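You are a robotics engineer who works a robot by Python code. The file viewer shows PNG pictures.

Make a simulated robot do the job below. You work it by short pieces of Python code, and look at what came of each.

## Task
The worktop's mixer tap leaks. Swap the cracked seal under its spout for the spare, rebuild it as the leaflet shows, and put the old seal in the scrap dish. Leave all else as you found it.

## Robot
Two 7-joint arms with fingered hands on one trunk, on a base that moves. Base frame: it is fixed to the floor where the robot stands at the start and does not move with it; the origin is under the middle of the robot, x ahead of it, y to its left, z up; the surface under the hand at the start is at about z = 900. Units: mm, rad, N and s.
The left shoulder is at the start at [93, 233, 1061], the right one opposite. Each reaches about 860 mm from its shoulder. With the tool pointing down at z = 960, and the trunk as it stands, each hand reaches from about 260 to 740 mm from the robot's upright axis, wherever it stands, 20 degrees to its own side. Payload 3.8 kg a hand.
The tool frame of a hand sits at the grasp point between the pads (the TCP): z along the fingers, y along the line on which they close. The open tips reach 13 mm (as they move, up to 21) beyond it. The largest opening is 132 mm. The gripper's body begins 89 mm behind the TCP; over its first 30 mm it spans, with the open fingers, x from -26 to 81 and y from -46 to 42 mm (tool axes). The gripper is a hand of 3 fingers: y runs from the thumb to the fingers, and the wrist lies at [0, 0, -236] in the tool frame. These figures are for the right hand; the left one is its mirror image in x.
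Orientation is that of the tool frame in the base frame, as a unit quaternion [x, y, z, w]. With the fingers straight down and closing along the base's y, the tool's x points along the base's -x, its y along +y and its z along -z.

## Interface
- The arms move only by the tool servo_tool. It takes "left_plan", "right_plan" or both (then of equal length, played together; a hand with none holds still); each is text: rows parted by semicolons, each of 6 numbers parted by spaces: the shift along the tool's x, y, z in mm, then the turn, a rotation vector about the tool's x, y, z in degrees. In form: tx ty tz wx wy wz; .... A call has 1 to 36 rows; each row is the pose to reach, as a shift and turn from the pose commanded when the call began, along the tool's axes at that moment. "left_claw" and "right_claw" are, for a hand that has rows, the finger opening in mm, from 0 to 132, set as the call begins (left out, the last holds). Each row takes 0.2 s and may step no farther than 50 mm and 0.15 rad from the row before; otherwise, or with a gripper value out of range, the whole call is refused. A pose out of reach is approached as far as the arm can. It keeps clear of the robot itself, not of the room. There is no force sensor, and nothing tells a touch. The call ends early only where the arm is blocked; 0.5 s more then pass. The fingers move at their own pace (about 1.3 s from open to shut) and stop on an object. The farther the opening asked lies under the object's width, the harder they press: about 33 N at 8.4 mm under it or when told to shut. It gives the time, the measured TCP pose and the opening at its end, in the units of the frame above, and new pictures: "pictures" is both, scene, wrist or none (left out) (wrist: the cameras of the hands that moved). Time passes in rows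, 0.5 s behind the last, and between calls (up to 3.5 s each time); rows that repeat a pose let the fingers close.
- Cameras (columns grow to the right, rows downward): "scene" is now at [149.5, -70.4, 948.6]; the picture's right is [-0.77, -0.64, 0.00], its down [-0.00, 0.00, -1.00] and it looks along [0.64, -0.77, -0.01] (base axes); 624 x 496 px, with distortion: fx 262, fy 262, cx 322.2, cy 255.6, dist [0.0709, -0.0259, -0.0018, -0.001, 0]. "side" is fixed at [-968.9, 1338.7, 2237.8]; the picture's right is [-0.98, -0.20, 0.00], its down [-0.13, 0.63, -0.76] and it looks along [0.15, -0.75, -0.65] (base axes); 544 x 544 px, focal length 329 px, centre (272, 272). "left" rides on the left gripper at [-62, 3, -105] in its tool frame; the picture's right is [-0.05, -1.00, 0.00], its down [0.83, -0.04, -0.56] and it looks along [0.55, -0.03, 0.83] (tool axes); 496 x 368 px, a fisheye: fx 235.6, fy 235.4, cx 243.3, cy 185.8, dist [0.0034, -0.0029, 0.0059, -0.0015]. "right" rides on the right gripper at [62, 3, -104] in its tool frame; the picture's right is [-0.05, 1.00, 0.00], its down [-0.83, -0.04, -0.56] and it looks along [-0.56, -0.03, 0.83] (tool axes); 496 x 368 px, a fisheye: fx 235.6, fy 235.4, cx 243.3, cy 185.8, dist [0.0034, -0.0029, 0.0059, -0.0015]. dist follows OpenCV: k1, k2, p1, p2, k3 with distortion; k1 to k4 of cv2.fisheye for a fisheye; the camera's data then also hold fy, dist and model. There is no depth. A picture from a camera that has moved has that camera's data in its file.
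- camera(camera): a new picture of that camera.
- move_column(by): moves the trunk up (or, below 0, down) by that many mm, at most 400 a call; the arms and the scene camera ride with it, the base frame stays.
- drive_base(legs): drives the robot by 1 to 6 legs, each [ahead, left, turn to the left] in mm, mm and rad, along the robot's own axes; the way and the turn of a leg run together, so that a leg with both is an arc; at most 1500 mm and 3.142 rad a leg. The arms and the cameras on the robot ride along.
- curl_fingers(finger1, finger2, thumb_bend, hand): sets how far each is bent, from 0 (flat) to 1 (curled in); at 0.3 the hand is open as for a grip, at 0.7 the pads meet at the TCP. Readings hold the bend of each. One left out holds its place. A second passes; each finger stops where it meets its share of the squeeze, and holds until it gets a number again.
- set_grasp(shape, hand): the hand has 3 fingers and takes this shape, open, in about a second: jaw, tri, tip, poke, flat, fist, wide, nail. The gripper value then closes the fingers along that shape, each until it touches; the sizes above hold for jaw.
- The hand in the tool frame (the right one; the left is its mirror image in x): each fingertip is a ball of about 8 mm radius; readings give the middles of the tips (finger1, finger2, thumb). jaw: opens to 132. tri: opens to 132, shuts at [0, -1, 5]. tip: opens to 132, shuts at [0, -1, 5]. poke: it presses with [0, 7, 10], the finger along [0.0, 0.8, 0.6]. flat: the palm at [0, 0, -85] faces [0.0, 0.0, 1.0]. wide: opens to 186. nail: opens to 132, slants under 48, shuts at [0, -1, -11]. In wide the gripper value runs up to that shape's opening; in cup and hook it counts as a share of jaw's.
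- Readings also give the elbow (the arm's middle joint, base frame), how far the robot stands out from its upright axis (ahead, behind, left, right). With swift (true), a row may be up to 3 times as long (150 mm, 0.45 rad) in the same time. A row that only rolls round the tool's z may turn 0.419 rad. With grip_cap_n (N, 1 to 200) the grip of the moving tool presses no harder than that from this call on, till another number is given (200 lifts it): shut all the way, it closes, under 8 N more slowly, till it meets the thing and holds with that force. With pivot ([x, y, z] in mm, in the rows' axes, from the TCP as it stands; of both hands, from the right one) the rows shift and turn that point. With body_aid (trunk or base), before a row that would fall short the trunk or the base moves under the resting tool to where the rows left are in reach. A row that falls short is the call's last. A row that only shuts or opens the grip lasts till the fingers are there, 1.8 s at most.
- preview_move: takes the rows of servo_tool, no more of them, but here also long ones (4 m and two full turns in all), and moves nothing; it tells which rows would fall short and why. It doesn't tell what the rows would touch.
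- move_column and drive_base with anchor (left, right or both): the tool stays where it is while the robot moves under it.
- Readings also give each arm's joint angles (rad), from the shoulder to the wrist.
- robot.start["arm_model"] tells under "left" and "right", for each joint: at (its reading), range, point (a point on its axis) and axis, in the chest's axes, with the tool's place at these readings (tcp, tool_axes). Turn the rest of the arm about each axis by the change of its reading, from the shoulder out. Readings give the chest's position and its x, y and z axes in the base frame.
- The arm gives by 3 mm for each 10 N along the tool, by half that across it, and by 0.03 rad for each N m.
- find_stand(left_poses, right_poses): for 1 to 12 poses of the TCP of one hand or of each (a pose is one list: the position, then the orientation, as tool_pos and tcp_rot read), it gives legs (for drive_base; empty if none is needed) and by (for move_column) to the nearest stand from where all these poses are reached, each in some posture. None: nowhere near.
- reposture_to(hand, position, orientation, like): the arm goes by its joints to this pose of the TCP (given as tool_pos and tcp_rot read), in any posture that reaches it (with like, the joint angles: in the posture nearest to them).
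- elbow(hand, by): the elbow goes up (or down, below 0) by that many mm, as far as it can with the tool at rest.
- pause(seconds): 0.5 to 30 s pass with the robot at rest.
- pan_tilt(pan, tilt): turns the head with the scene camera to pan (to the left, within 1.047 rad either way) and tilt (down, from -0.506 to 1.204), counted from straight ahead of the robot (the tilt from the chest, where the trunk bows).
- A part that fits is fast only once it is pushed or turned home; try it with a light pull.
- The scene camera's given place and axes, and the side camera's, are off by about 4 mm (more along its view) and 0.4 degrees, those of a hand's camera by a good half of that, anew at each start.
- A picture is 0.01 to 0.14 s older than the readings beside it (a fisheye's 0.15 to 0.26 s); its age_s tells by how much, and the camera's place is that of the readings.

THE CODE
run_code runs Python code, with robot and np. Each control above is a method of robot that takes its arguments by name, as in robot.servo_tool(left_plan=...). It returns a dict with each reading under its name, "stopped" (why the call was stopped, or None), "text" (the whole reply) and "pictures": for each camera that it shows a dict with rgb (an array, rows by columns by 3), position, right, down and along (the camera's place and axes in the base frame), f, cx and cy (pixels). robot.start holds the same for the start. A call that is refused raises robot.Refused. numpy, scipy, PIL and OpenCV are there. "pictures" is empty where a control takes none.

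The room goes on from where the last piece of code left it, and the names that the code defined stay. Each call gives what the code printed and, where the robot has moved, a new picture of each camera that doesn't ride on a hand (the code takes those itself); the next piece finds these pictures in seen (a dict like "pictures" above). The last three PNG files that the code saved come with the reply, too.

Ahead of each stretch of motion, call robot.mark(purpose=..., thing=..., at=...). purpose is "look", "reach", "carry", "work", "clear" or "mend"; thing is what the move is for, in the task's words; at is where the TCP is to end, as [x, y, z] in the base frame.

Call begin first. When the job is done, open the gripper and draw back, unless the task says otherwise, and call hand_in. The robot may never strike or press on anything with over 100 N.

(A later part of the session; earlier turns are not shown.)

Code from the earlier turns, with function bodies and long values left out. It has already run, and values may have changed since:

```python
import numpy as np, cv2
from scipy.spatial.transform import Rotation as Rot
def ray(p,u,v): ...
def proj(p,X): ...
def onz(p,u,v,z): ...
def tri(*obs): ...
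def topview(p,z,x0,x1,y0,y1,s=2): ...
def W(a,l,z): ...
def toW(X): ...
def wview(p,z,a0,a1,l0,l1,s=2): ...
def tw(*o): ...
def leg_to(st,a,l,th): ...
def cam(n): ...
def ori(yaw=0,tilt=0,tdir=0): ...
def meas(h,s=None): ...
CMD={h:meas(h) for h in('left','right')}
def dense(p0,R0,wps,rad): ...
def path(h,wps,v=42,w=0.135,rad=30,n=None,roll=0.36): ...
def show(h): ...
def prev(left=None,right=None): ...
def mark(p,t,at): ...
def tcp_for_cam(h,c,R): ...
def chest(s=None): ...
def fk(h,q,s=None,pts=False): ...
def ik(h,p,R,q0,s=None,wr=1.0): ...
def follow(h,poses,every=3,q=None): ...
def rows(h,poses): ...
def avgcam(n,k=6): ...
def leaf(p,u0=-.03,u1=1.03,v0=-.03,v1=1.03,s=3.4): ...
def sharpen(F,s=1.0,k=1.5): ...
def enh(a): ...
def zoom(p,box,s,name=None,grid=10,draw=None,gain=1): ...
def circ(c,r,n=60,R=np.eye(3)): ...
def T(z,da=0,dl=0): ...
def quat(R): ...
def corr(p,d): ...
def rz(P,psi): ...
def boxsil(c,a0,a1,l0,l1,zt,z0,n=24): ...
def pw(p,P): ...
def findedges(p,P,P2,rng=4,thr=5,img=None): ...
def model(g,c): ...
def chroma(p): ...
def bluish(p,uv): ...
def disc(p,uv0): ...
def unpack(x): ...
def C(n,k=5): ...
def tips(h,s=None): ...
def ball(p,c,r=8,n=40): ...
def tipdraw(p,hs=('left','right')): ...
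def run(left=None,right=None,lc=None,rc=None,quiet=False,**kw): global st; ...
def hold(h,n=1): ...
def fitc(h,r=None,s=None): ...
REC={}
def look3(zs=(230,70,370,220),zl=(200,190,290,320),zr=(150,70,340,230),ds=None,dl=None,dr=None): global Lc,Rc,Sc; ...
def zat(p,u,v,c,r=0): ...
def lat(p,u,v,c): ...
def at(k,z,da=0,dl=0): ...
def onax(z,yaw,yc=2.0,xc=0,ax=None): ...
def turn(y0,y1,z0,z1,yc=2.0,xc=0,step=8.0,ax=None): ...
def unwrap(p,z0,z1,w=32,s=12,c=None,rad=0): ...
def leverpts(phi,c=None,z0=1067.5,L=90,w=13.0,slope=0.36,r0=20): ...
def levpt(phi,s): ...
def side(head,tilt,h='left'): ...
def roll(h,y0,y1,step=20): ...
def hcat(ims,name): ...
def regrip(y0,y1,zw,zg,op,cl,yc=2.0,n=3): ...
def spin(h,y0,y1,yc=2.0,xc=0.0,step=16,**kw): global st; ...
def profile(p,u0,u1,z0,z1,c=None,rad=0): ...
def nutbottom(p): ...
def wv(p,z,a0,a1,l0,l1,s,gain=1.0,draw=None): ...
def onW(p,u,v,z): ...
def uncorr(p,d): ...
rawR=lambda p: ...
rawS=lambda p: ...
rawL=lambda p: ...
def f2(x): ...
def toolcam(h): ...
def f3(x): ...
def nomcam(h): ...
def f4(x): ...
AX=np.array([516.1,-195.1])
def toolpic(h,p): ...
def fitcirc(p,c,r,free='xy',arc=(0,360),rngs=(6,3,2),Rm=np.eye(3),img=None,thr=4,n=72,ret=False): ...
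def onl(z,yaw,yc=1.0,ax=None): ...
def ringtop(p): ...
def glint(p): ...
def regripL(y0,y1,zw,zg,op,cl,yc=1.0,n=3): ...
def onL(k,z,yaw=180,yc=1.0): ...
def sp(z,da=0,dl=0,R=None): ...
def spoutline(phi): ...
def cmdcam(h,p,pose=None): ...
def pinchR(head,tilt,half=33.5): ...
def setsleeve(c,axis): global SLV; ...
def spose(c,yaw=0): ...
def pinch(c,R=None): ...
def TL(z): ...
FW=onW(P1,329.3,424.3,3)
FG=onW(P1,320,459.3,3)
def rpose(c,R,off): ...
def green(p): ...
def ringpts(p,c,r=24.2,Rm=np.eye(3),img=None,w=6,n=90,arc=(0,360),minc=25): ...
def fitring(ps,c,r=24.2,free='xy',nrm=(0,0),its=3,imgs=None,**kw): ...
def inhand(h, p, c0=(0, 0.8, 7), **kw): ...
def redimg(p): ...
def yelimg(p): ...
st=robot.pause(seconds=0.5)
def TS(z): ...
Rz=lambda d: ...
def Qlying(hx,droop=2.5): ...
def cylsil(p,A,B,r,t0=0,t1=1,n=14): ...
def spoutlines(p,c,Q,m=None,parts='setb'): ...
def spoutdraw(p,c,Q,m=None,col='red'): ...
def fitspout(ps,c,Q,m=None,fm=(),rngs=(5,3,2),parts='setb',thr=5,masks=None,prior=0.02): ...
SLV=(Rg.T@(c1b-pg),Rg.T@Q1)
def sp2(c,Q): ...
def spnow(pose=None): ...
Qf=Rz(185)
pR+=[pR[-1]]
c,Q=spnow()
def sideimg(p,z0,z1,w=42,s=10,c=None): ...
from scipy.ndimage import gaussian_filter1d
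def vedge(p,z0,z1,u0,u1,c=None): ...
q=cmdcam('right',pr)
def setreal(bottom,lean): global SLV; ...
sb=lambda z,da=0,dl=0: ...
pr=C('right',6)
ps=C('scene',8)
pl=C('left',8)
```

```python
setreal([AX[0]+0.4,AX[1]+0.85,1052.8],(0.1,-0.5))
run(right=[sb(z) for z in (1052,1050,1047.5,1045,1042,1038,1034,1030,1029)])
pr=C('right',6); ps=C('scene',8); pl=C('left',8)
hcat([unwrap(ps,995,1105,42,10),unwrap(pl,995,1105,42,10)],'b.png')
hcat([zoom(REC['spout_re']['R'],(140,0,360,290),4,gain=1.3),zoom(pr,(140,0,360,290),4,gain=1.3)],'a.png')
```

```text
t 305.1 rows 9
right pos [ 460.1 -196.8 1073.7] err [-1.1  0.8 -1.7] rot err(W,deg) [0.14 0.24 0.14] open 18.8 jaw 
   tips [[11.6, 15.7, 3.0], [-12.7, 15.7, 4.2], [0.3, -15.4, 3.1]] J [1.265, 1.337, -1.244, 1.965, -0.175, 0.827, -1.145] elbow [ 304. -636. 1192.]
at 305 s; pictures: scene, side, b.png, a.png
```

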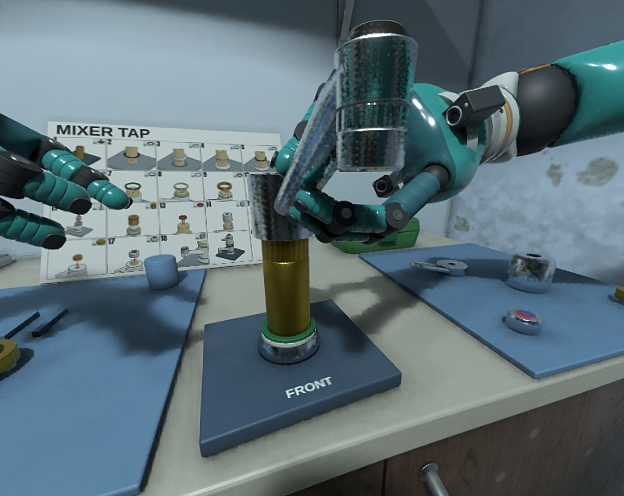

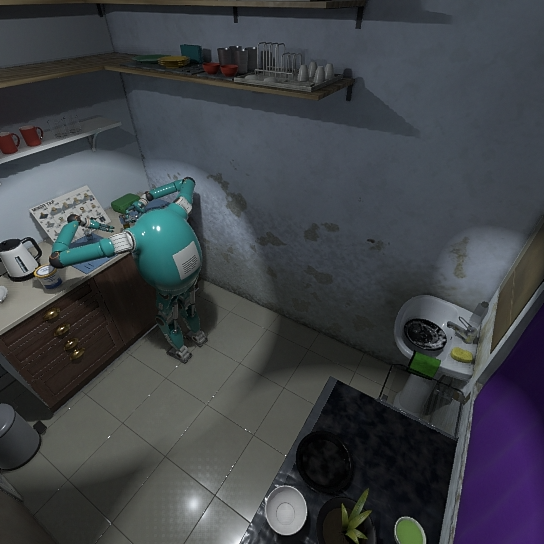

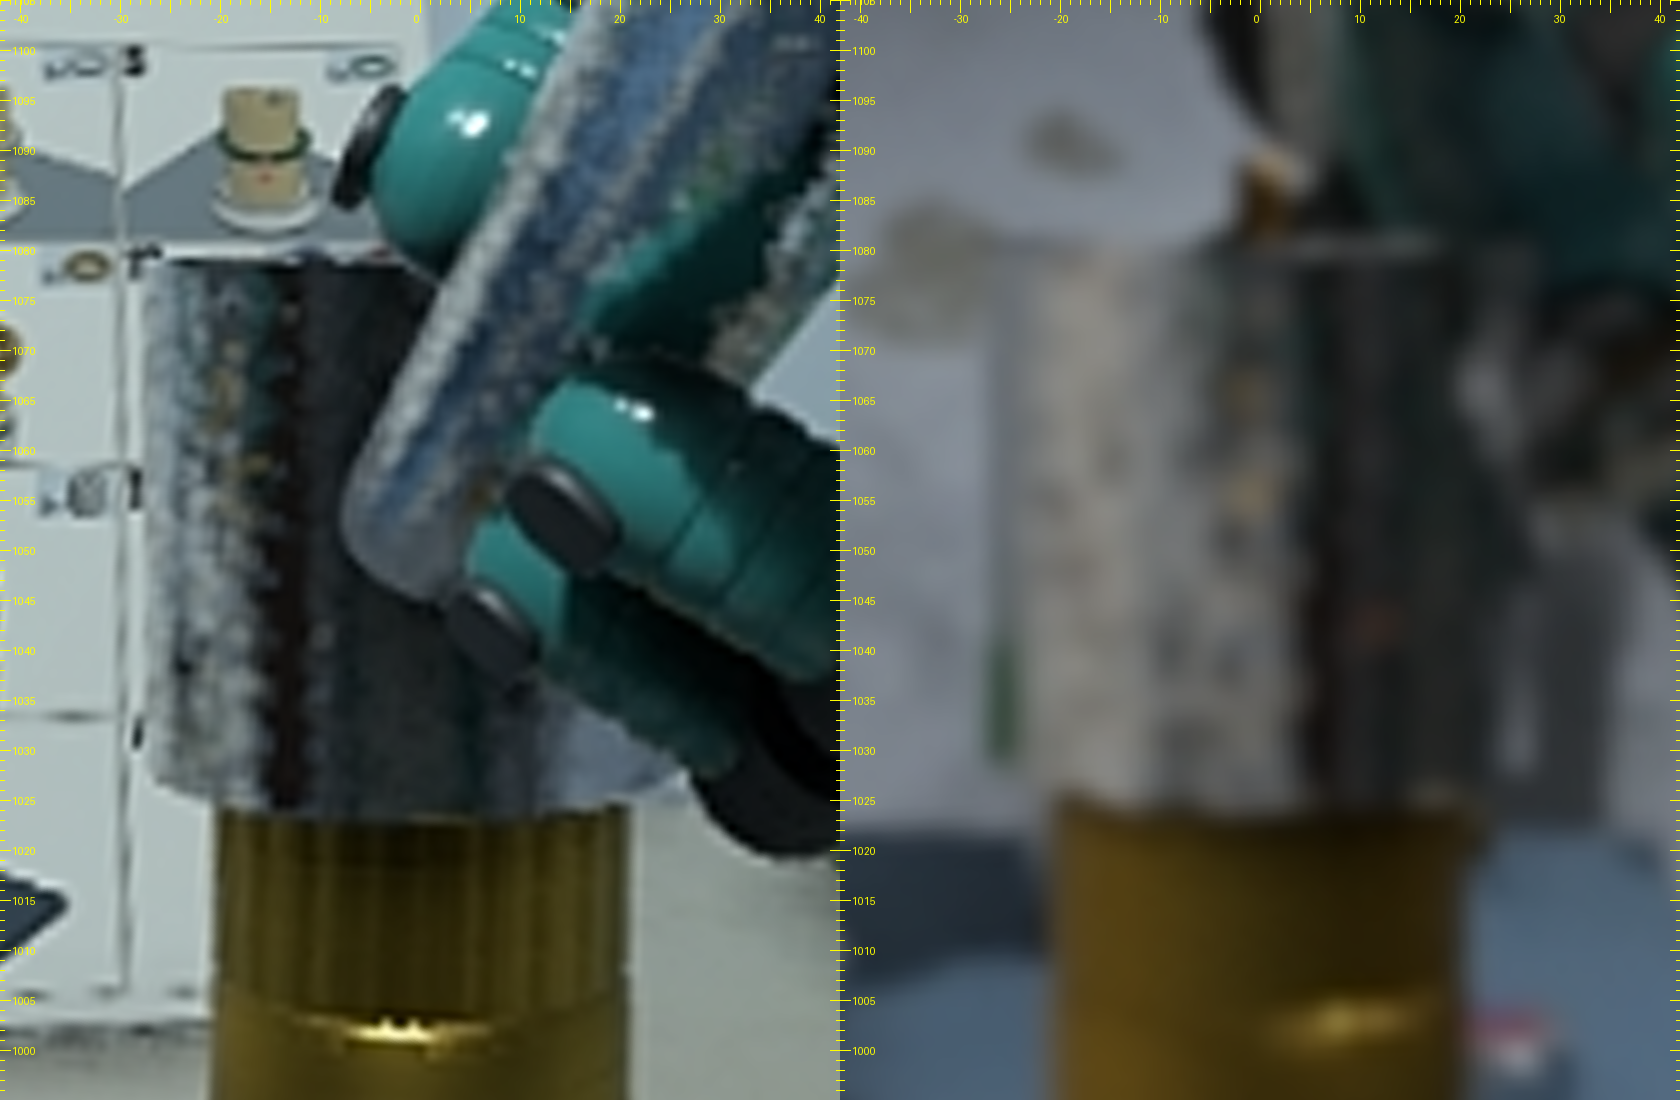

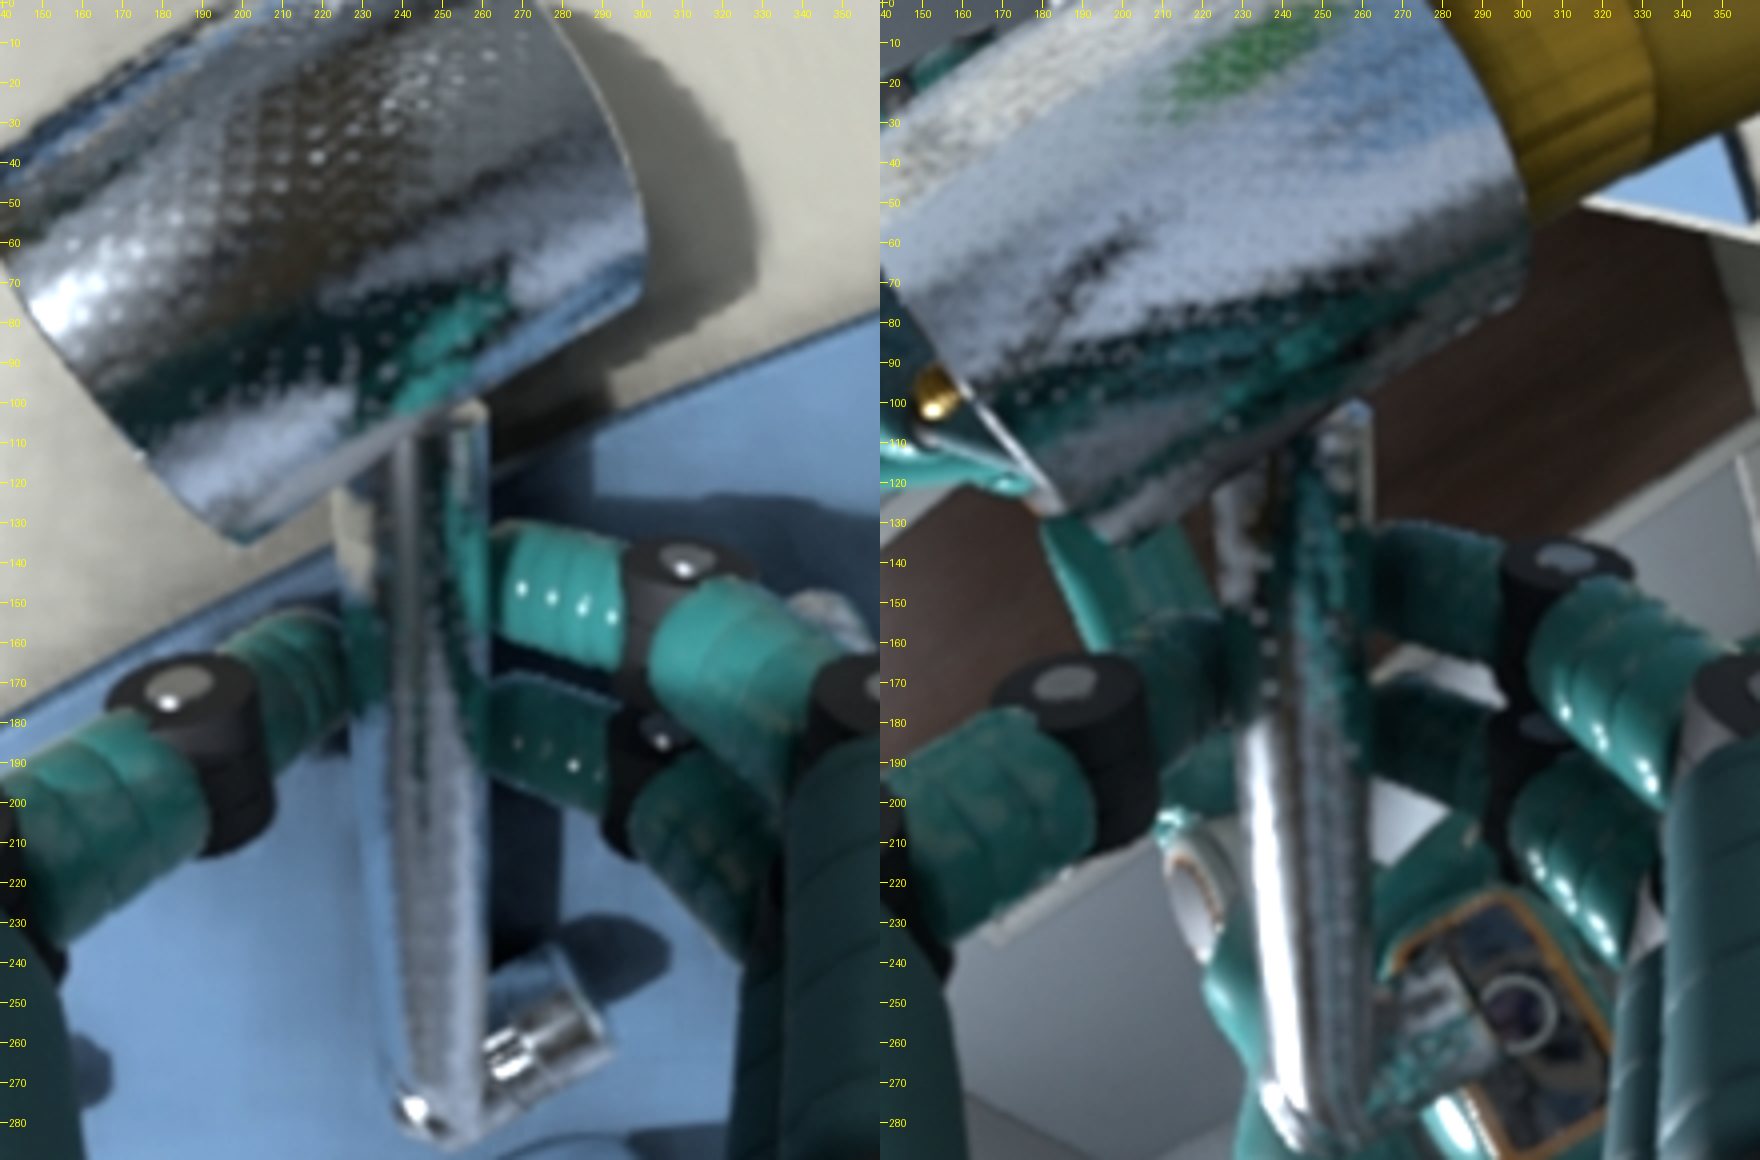

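```python
p_,R_=sb(936)
for nm,v in dict(cam=[70,3,-104],cam2=[-70,3,-110],knuckle=[12,58,-35],palm=[0,46,-100],wrist=[0,0,-236]).items(): print(nm,np.round(p_+R_@v))
run(right=path('right',[sb(975,0,-0.3)],v=8))
pr=C('right',6); ps=C('scene',8); pl=C('left',8)
hcat([unwrap(ps,925,1045,42,9),unwrap(pl,925,1045,42,9)],'b.png')
```

```text
cam [ 541. -294.  972.]
cam2 [ 418. -307. 1038.]
knuckle [ 453. -247.  936.]
palm [ 459. -306.  967.]
wrist [ 504. -423. 1038.]
t 307.1 rows 8
right pos [ 461.7 -197.1 1020.6] err [ 0.5  0.7 -0.8] rot err(W,deg) [ 0.01 -0.22  0.17] open 18.7 jaw 
   tips [[11.6, 15.7, 3.0], [-12.7, 15.7, 4.2], [-0.6, -13.1, 2.5]] J [1.185, 1.279, -1.29, 1.916, -0.195, 0.815, -1.262] elbow [ 307. -629. 1167.]
at 307 s; pictures: scene, side, b.png
```

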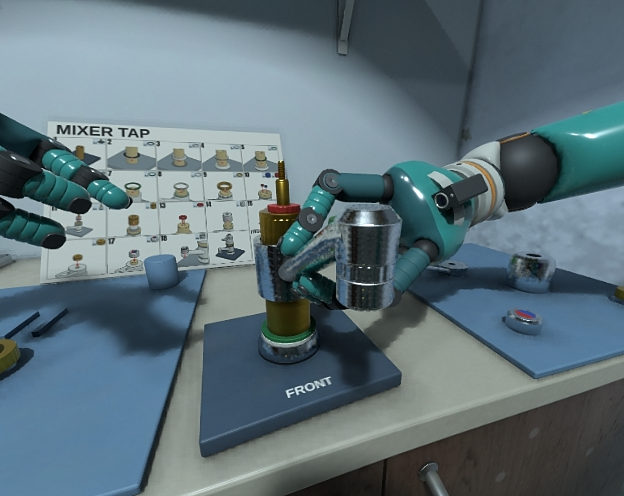

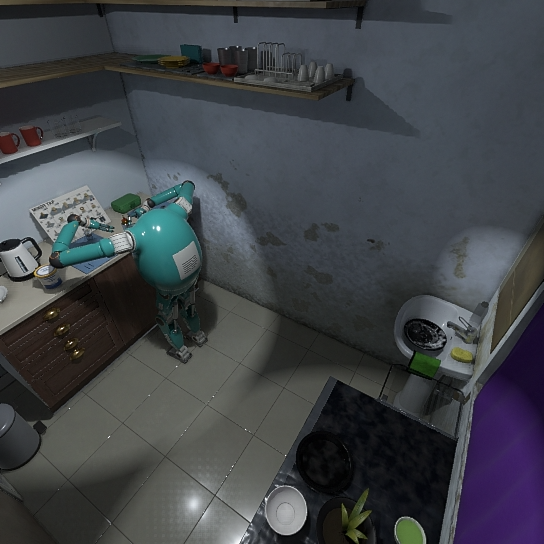

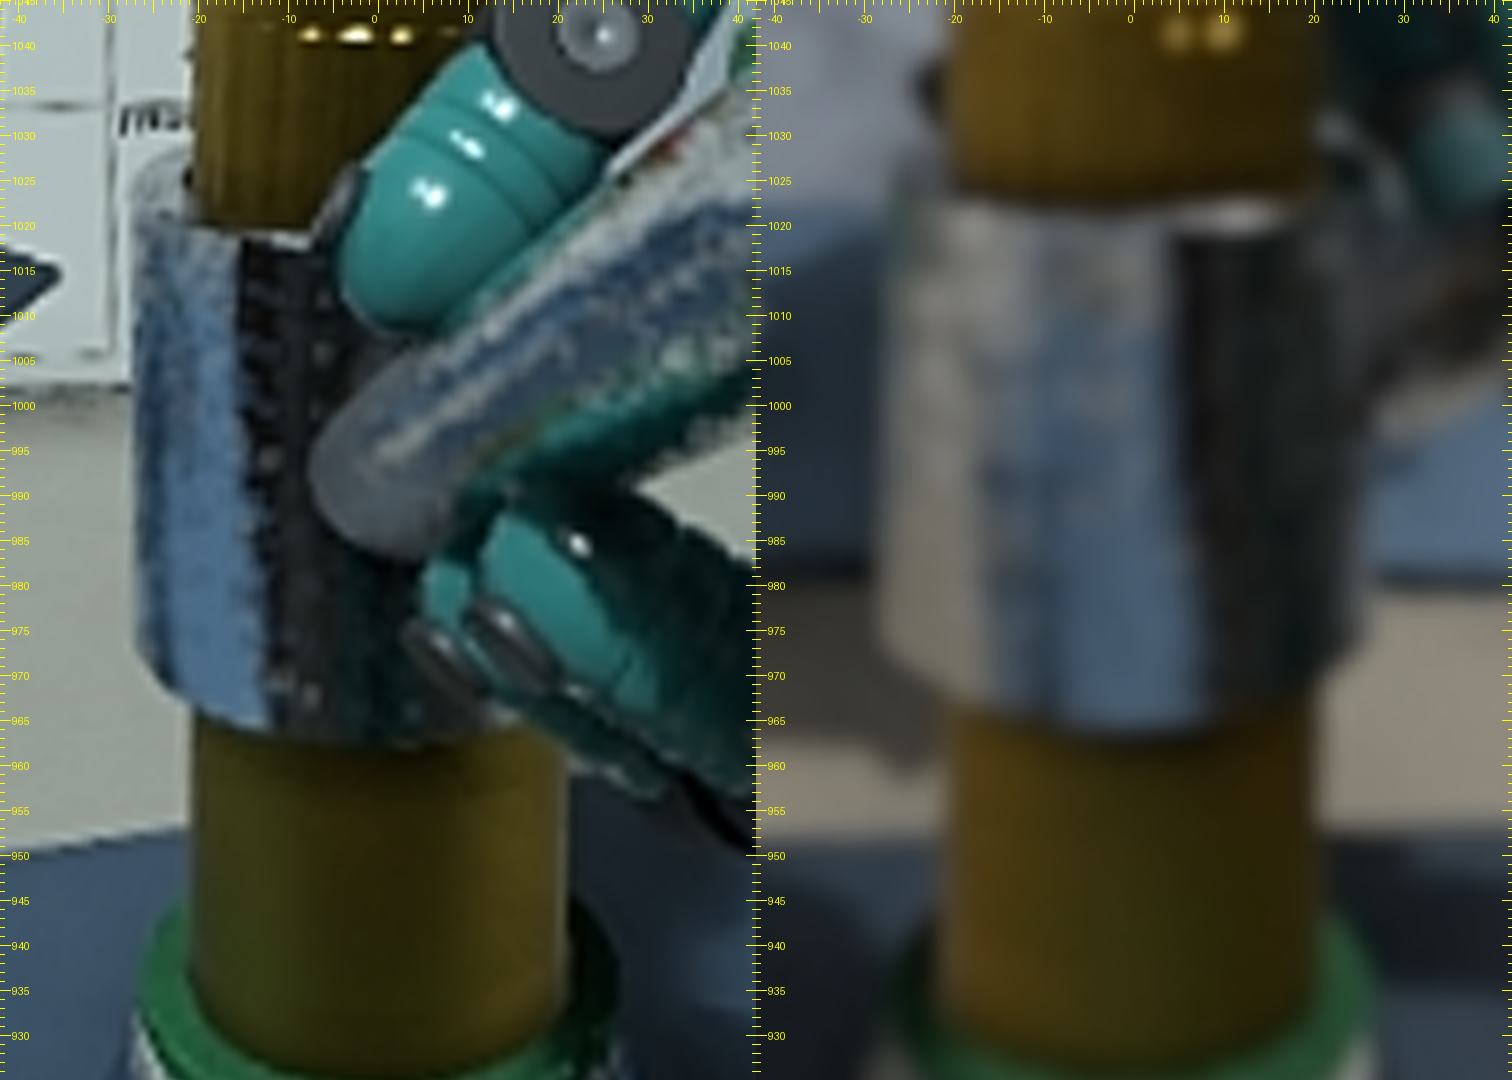

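```python
run(right=[sb(z,-0.3,-0.3) for z in (970,962,954,947,942,939,937,935.5,935.5)])
pr=C('right',6); ps=C('scene',8); pl=C('left',8)
hcat([unwrap(ps,905,1025,42,9),unwrap(pl,905,1025,42,9)],'b.png')
hcat([unwrap(REC['spout_pick']['S'],905,1025,42,9),unwrap(REC['spout_pick']['L'],905,1025,42,9)],'a.png')
```

```text
t 309.3 rows 9
right pos [ 460.8 -198.5  981.2] err [-0.1 -0.7 -0.7] rot err(W,deg) [ 0.01 -0.22  0.17] open 5.3 jaw 
   tips [[12.0, 10.6, 4.7], [-12.5, 10.4, 4.7], [0.3, -11.3, 3.5]] J [1.114, 1.225, -1.299, 1.864, -0.223, 0.817, -1.328] elbow [ 311. -624. 1141.]
at 309 s; pictures: scene, side, b.png, a.png
```

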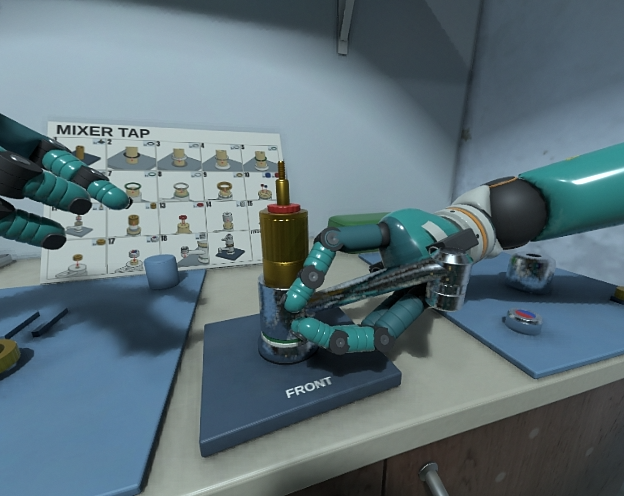

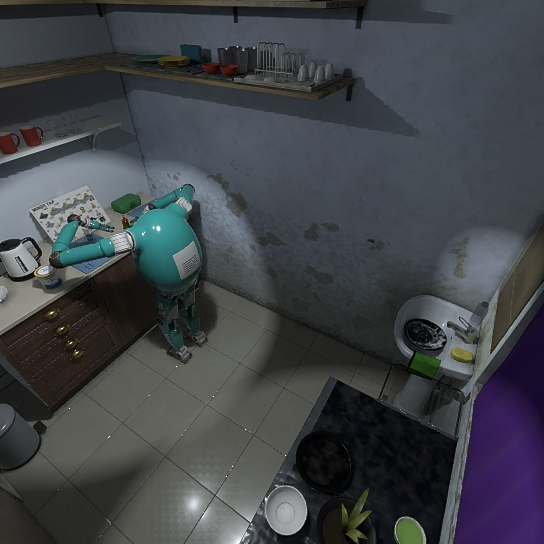

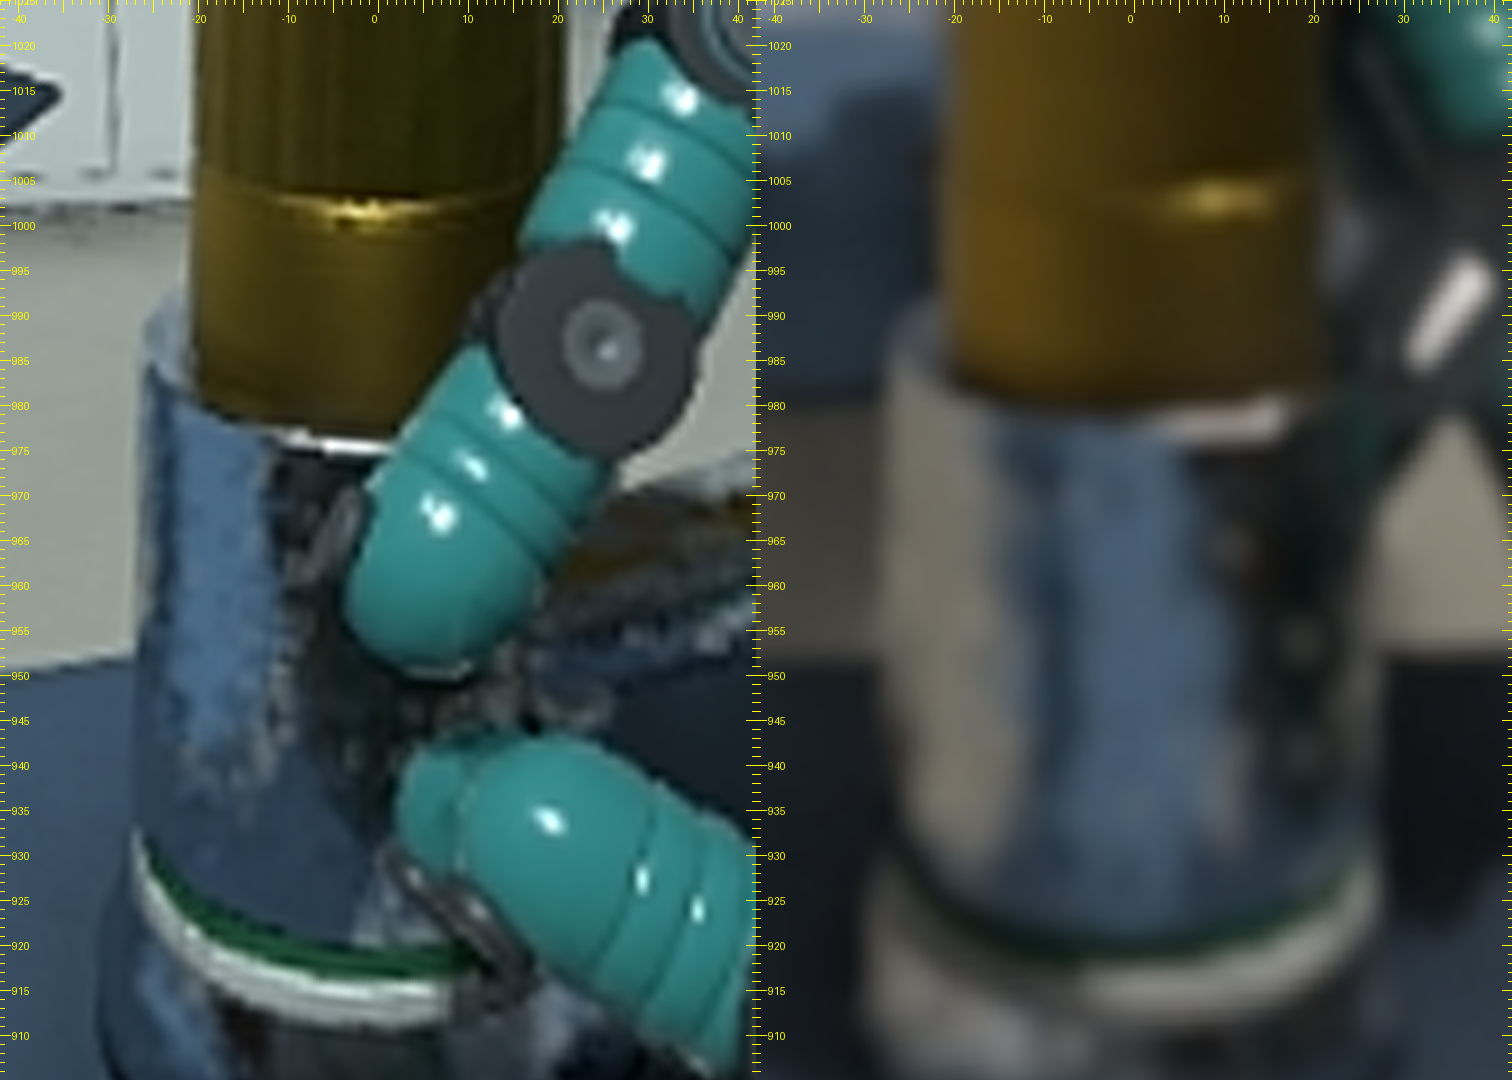

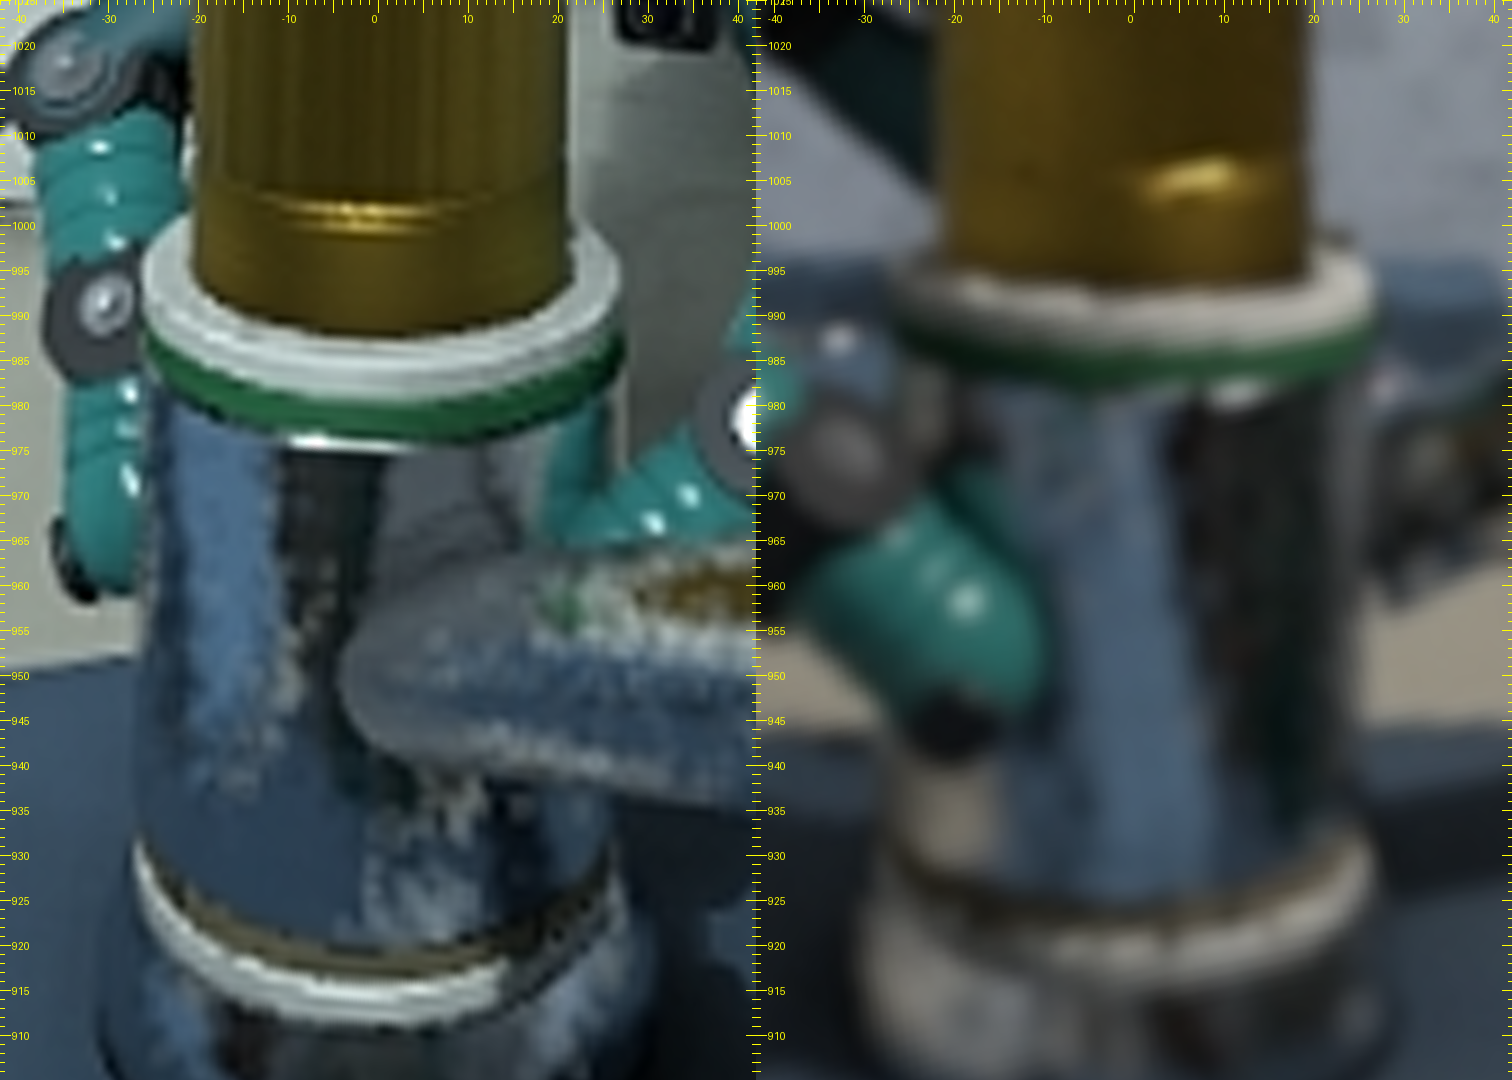

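```python
print({k:v for k,v in robot.start.items() if k in('chest position','chest axes','trunk travel left (down, up)','stands out','robot x, y, heading','left_tool_pos','right_tool_pos','left_joint angles','right_joint angles','left_elbow','left_tcp_rot')})
print(list(robot.start.keys()))
base=toW([*st['robot x, y, heading'][:2],0]); print(base)
def fs(**kw):
    a={h+'_poses':[[float(x) for x in list(W(*p))+list(quat(R))] for p,R in v] for h,v in kw.items()}
    return robot.find_stand(**a)['text'].replace('\n',' | ')
for d in (300,350,400,450,500,550):
    sh=np.array([base[0]+d-FG[0],base[1]+150,0])
    g=FG+sh; w=FW+sh
    out=[]
    for yl,yr in((180,180),(135,225)):
        out.append(fs(left=[(g*[1,1,0]+[0,0,z],ori(yl)) for z in(2,100)],right=[(w*[1,1,0]+[0,0,z],ori(yr)) for z in(2,100)]))
    print(d,out)
```

```text
{'left_tool_pos': [438.9, -4.2, 1059.3], 'left_tcp_rot': [0.0, 1.0, 0.001, 0.0], 'left_joint angles': [2.335, 0.7, -1.002, 1.571, -1.229, 1.96, -0.059], 'left_elbow': [393.7, 264.0, 1171.2], 'right_tool_pos': [297.6, -417.4, 1144.9], 'right_joint angles': [2.621, 0.265, 1.166, 1.855, 0.82, 2.011, -0.316], 'trunk travel left (down, up)': [-350.0, 132.0], 'robot x, y, heading': [-2.4, -0.9, 0.003], 'stands out': [527.0, 280.0, 332.0, 503.0], 'chest position': [47.1, 0.2, 1049.4], 'chest axes': [[0.874, 0.0, -0.4859], [0.0, 1.0, 0.0], [0.4859, 0.0, 0.874]]}
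['stopped', 'text', 't', 'left_tool_pos', 'left_tcp_rot', 'left_opening', 'left_shape', 'left_bend', 'left_fingertips', 'left_joint angles', 'left_elbow', 'right_tool_pos', 'right_tcp_rot', 'right_opening', 'right_shape', 'right_bend', 'right_fingertips', 'right_joint angles', 'right_elbow', 'trunk travel left (down, up)', 'robot x, y, heading', 'stands out', 'chest position', 'chest axes', 'head pan, tilt', 'pictures', 'arm_model']
[  92.931 -130.431    0.   ]
300 ['legs: [[0.0, -75.0, 0.0], [0.0, 0.0, 0.262]] | by: -400.0', 'legs: None | by: None']
350 ['legs: [[75.0, -150.0, 0.0], [0.0, 0.0, 0.524]] | by: -400.0', 'legs: None | by: None']
400 ['legs: None | by: None', 'legs: None | by: None']
450 ['legs: None | by: None', 'legs: None | by: None']
500 ['legs: None | by: None', 'legs: None | by: None']
550 ['legs: None | by: None', 'legs: None | by: None']
at 309 s; pictures: scene, side
```

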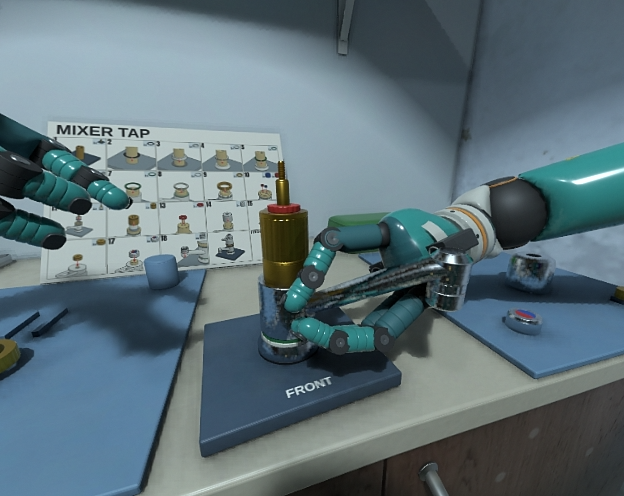

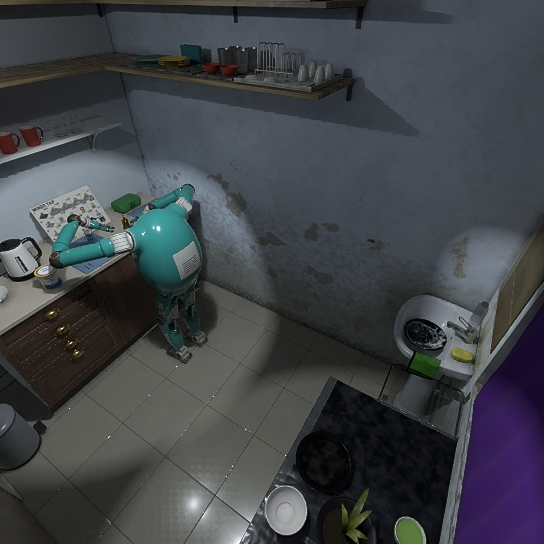

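```python
def fs1(h,d,l,R,zs=(2,)):
    r=robot.find_stand(**{h+'_poses':[[float(x) for x in list(W(base[0]+d,base[1]+l,z))+list(quat(R))] for z in zs]})
    return r
import time; t0=time.time()
ls=list(range(450,-151,-75))
print('      ',ls)
for d in range(550,-1,-75):
    row=[]
    for l in ls:
        r=fs1('left',d,l,ori(180))
        row.append('   .' if r['legs'] is None or len(r['legs']) else '%4d'%r['by'])
    print('%4d'%d,' '.join(row))
print(time.time()-t0)
```

```text
[450, 375, 300, 225, 150, 75, 0, -75, -150]
 550    .    .    .    .    .    .    .    .    .
 475    .    .    .    .    .    .    .    .    .
 400    .    .    .    .    .    .    .    .    .
 325    .    .    .    .    .    .    .    .    .
 250    .    . -400    .    .    .    .    .    .
 175    . -400    .    .    .    .    .    .    .
 100    . -400    .    .    .    .    .    .    .
  25    .    .    .    .    .    .    .    .    .
8.735111236572266
at 309 s; pictures: scene, side
```

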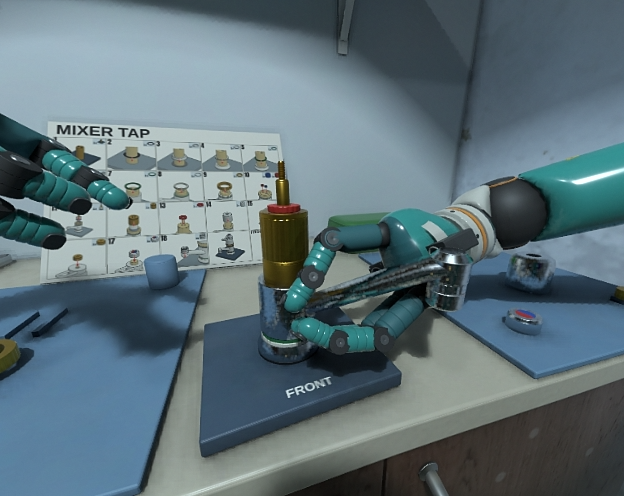

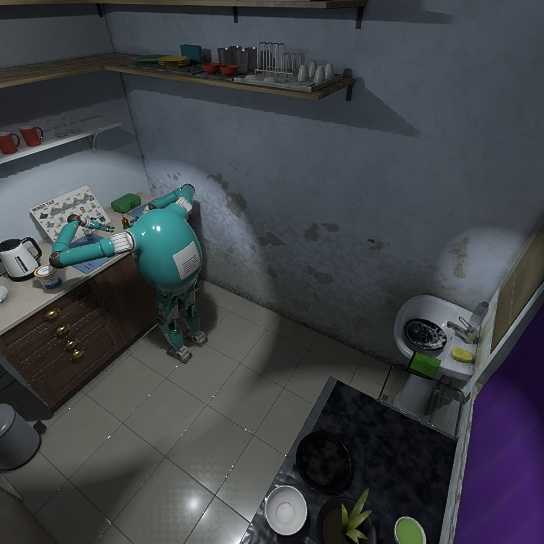

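```python
def rel(r,d,l):
    x=y=th=0
    for a,b,t in r['legs']:
        x+=a*np.cos(th+t/2)-b*np.sin(th+t/2); y+=a*np.sin(th+t/2)+b*np.cos(th+t/2); th+=t
    return (round((d-x)*np.cos(th)+(l-y)*np.sin(th)),round(-(d-x)*np.sin(th)+(l-y)*np.cos(th)),round(np.degrees(th)),r['by'])
for yaw in (180,90,0,270):
    S=set()
    for d in (480,400,330,260,180):
        for l in (400,250,130,40,-40):
            r=fs1('left',d,l,ori(yaw))
            if r['legs'] is not None: S.add(rel(r,d,l))
    print(yaw,sorted(S))
```

```text
180 [(180, 325, 0, -400.0), (185, 325, 0, -400.0), (216, 275, -30, -400.0), (221, 278, -30, -400.0), (224, 262, -30, -400.0), (226, 258, -30, -400.0), (249, 326, -15, -400.0), (255, 250, 0, -400.0), (255, 260, 0, -400.0), (255, 265, 0, -400.0), (255, 280, 0, -400.0), (260, 250, 0, -400.0), (260, 260, 0, -400.0), (260, 265, 0, -400.0), (260, 280, 0, -400.0), (263, 354, -30, -400.0), (286, 315, -30, -400.0), (293, 302, -30, -400.0), (296, 298, -30, -400.0), (326, 346, -15, -400.0)]
90 [(180, 280, 0, -400.0), (180, 325, 0, -400.0), (185, 325, 0, -400.0), (186, 327, -30, -400.0), (216, 275, -30, -400.0), (221, 278, -30, -400.0), (249, 326, -15, -400.0), (255, 250, 0, -400.0), (255, 260, 0, -400.0), (255, 265, 0, -400.0), (260, 250, 0, -400.0), (260, 260, 0, -400.0), (260, 265, 0, -400.0), (260, 280, 0, -400.0), (263, 354, -30, -400.0), (266, 263, -15, -400.0), (286, 315, -30, -400.0), (293, 302, -30, -400.0), (296, 298, -30, -400.0), (326, 346, -15, -400.0)]
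0 [(180, 325, 0, -400.0), (185, 325, 0, -400.0), (216, 275, -30, -400.0), (221, 278, -30, -400.0), (224, 262, -30, -400.0), (226, 258, -30, -400.0), (249, 326, -15, -400.0), (255, 250, 0, -400.0), (255, 260, 0, -400.0), (255, 265, 0, -400.0), (255, 280, 0, -400.0), (260, 205, 0, -400.0), (260, 250, 0, -400.0), (260, 260, 0, -400.0), (260, 265, 0, -400.0), (263, 354, -30, -400.0), (286, 315, -30, -400.0), (293, 302, -30, -400.0), (296, 298, -30, -400.0), (326, 346, -15, -400.0)]
270 [(180, 280, 0, -400.0), (180, 325, 0, -400.0), (185, 325, 0, -400.0), (186, 327, -30, -400.0), (216, 275, -30, -400.0), (221, 278, -30, -400.0), (249, 326, -15, -400.0), (255, 250, 0, -400.0), (255, 260, 0, -400.0), (255, 265, 0, -400.0), (260, 250, 0, -400.0), (260, 260, 0, -400.0), (260, 265, 0, -400.0), (260, 280, 0, -400.0), (263, 354, -30, -400.0), (266, 263, -15, -400.0), (286, 315, -30, -400.0), (293, 302, -30, -400.0), (296, 298, -30, -400.0), (326, 346, -15, -400.0)]
at 309 s; pictures: scene, side
```

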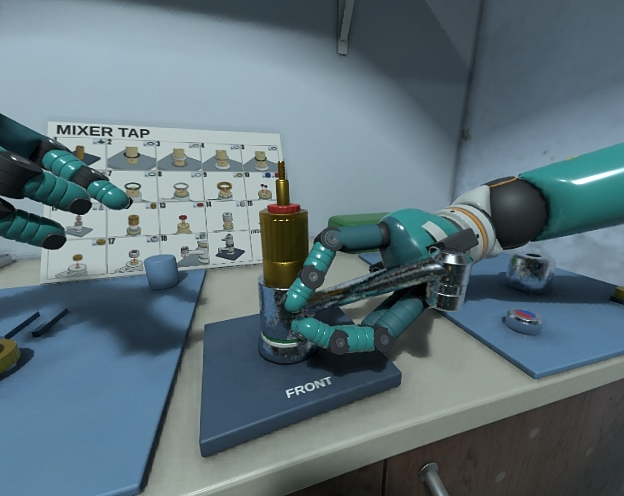

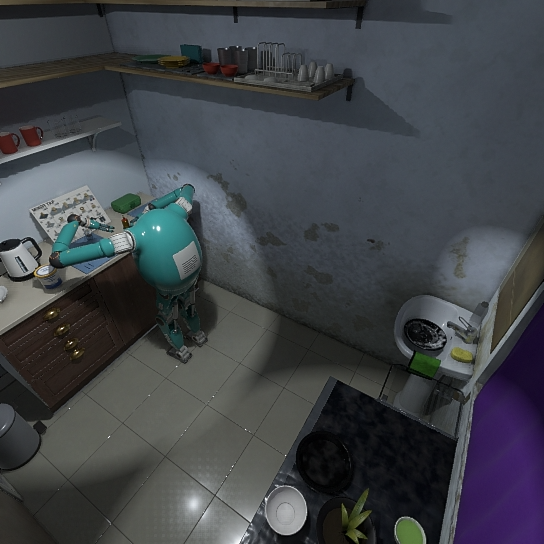

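```python
p0,R0=CMD['right']
tgt=np.array([470,-410,1065.0])
mark('clear','spout',tgt)
pR=[(p0,R0)]*2+path('right',[(p0+R0@[0,0,-85]+[0,0,3],R0,22),(p0+R0@[0,0,-140]+[0,0,25],R0),(tgt,ori(205))],v=36,rad=30)
prev(right=pR); follow('right',pR,3)
print(np.round([p for p,R in pR]))
```

```text
20 rows: every row is in reach
right fingertips at the last pose, as now bent (base frame): [[311.0, -558.0, 1060.0], [287.0, -560.0, 1060.0], [297.0, -536.0, 1061.0]]
0 [ 1.11  1.23 -1.3   1.86 -0.22  0.82 -1.33] 0.0 [ 310. -625. 1144.]
3 [ 1.1   1.29 -1.28  1.83 -0.2   0.91 -1.34] 0.0 [ 297. -636. 1154.]
6 [ 1.1   1.4  -1.25  1.73 -0.15  1.11 -1.36] 0.0 [ 274. -652. 1177.]
9 [ 1.23  1.48 -1.25  1.67 -0.32  1.28 -1.29] 0.0 [ 266. -655. 1213.]
12 [ 1.41  1.5  -1.25  1.73 -0.63  1.38 -1.2 ] 0.0 [ 270. -649. 1243.]
15 [ 1.56  1.51 -1.25  1.86 -0.93  1.47 -1.13] 0.0 [ 272. -643. 1267.]
18 [ 1.67  1.5  -1.25  2.04 -1.21  1.57 -1.07] 0.0 [ 274. -637. 1284.]
19 [ 1.69  1.5  -1.26  2.07 -1.26  1.59 -1.06] 0.0 [ 274. -636. 1286.]
[[ 461. -198.  982.]
 [ 461. -198.  982.]
 [ 463. -208.  985.]
 [ 467. -228.  991.]
 [ 471. -249.  996.]
 [ 474. -269. 1003.]
 [ 479. -295. 1016.]
 [ 483. -325. 1034.]
 [ 483. -337. 1040.]
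 [ 483. -344. 1043.]
 [ 482. -351. 1046.]
 [ 481. -358. 1048.]
 [ 479. -365. 1051.]
 [ 478. -372. 1053.]
 [ 476. -379. 1055.]
 [ 475. -386. 1057.]
 [ 474. -393. 1059.]
 [ 472. -400. 1062.]
 [ 471. -407. 1064.]
 [ 470. -410. 1065.]]
at 309 s; pictures: scene, side
```

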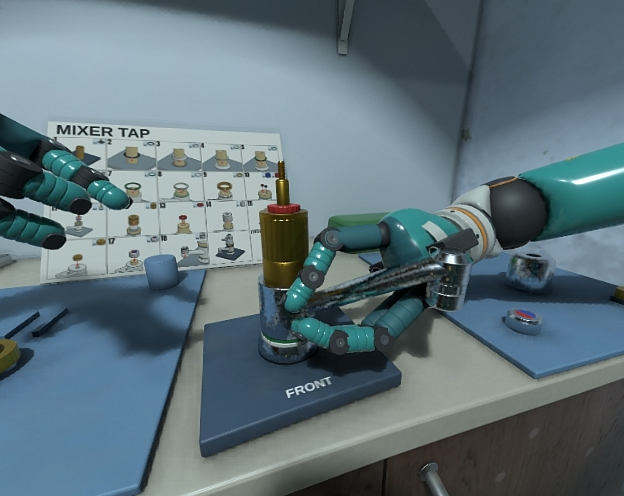

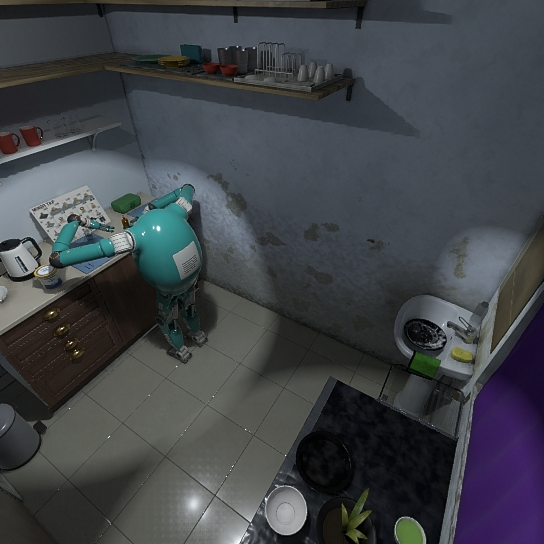

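```python
tgt=p0+R0@[0,0,-155]+[0,0,22]
mark('clear','spout',tgt)
pR=[(p0,R0)]*2+path('right',[(p0+R0@[0,0,-80]+[0,0,3],R0,22),(tgt,R0)],v=36,rad=30)
run(right=pR,rc=44)
ps=C('scene',8); PS3=ps
zoom(ps,(200,130,560,400),5,'a.png',gain=1.1)
```

```text
t 312.2 rows 9
right pos [ 488.4 -344.3 1039.7] err [-0.4  1.6 -0.7] rot err(W,deg) [-0.03 -0.25  0.02] open 43.8 jaw 
   tips [[11.9, 30.1, 5.2], [-11.9, 30.0, 5.7], [0.0, -31.3, 4.0]] J [1.101, 1.447, -1.222, 1.616, -0.133, 1.281, -1.354] elbow [ 264. -659. 1189.]
at 312 s; pictures: scene, side, a.png
```

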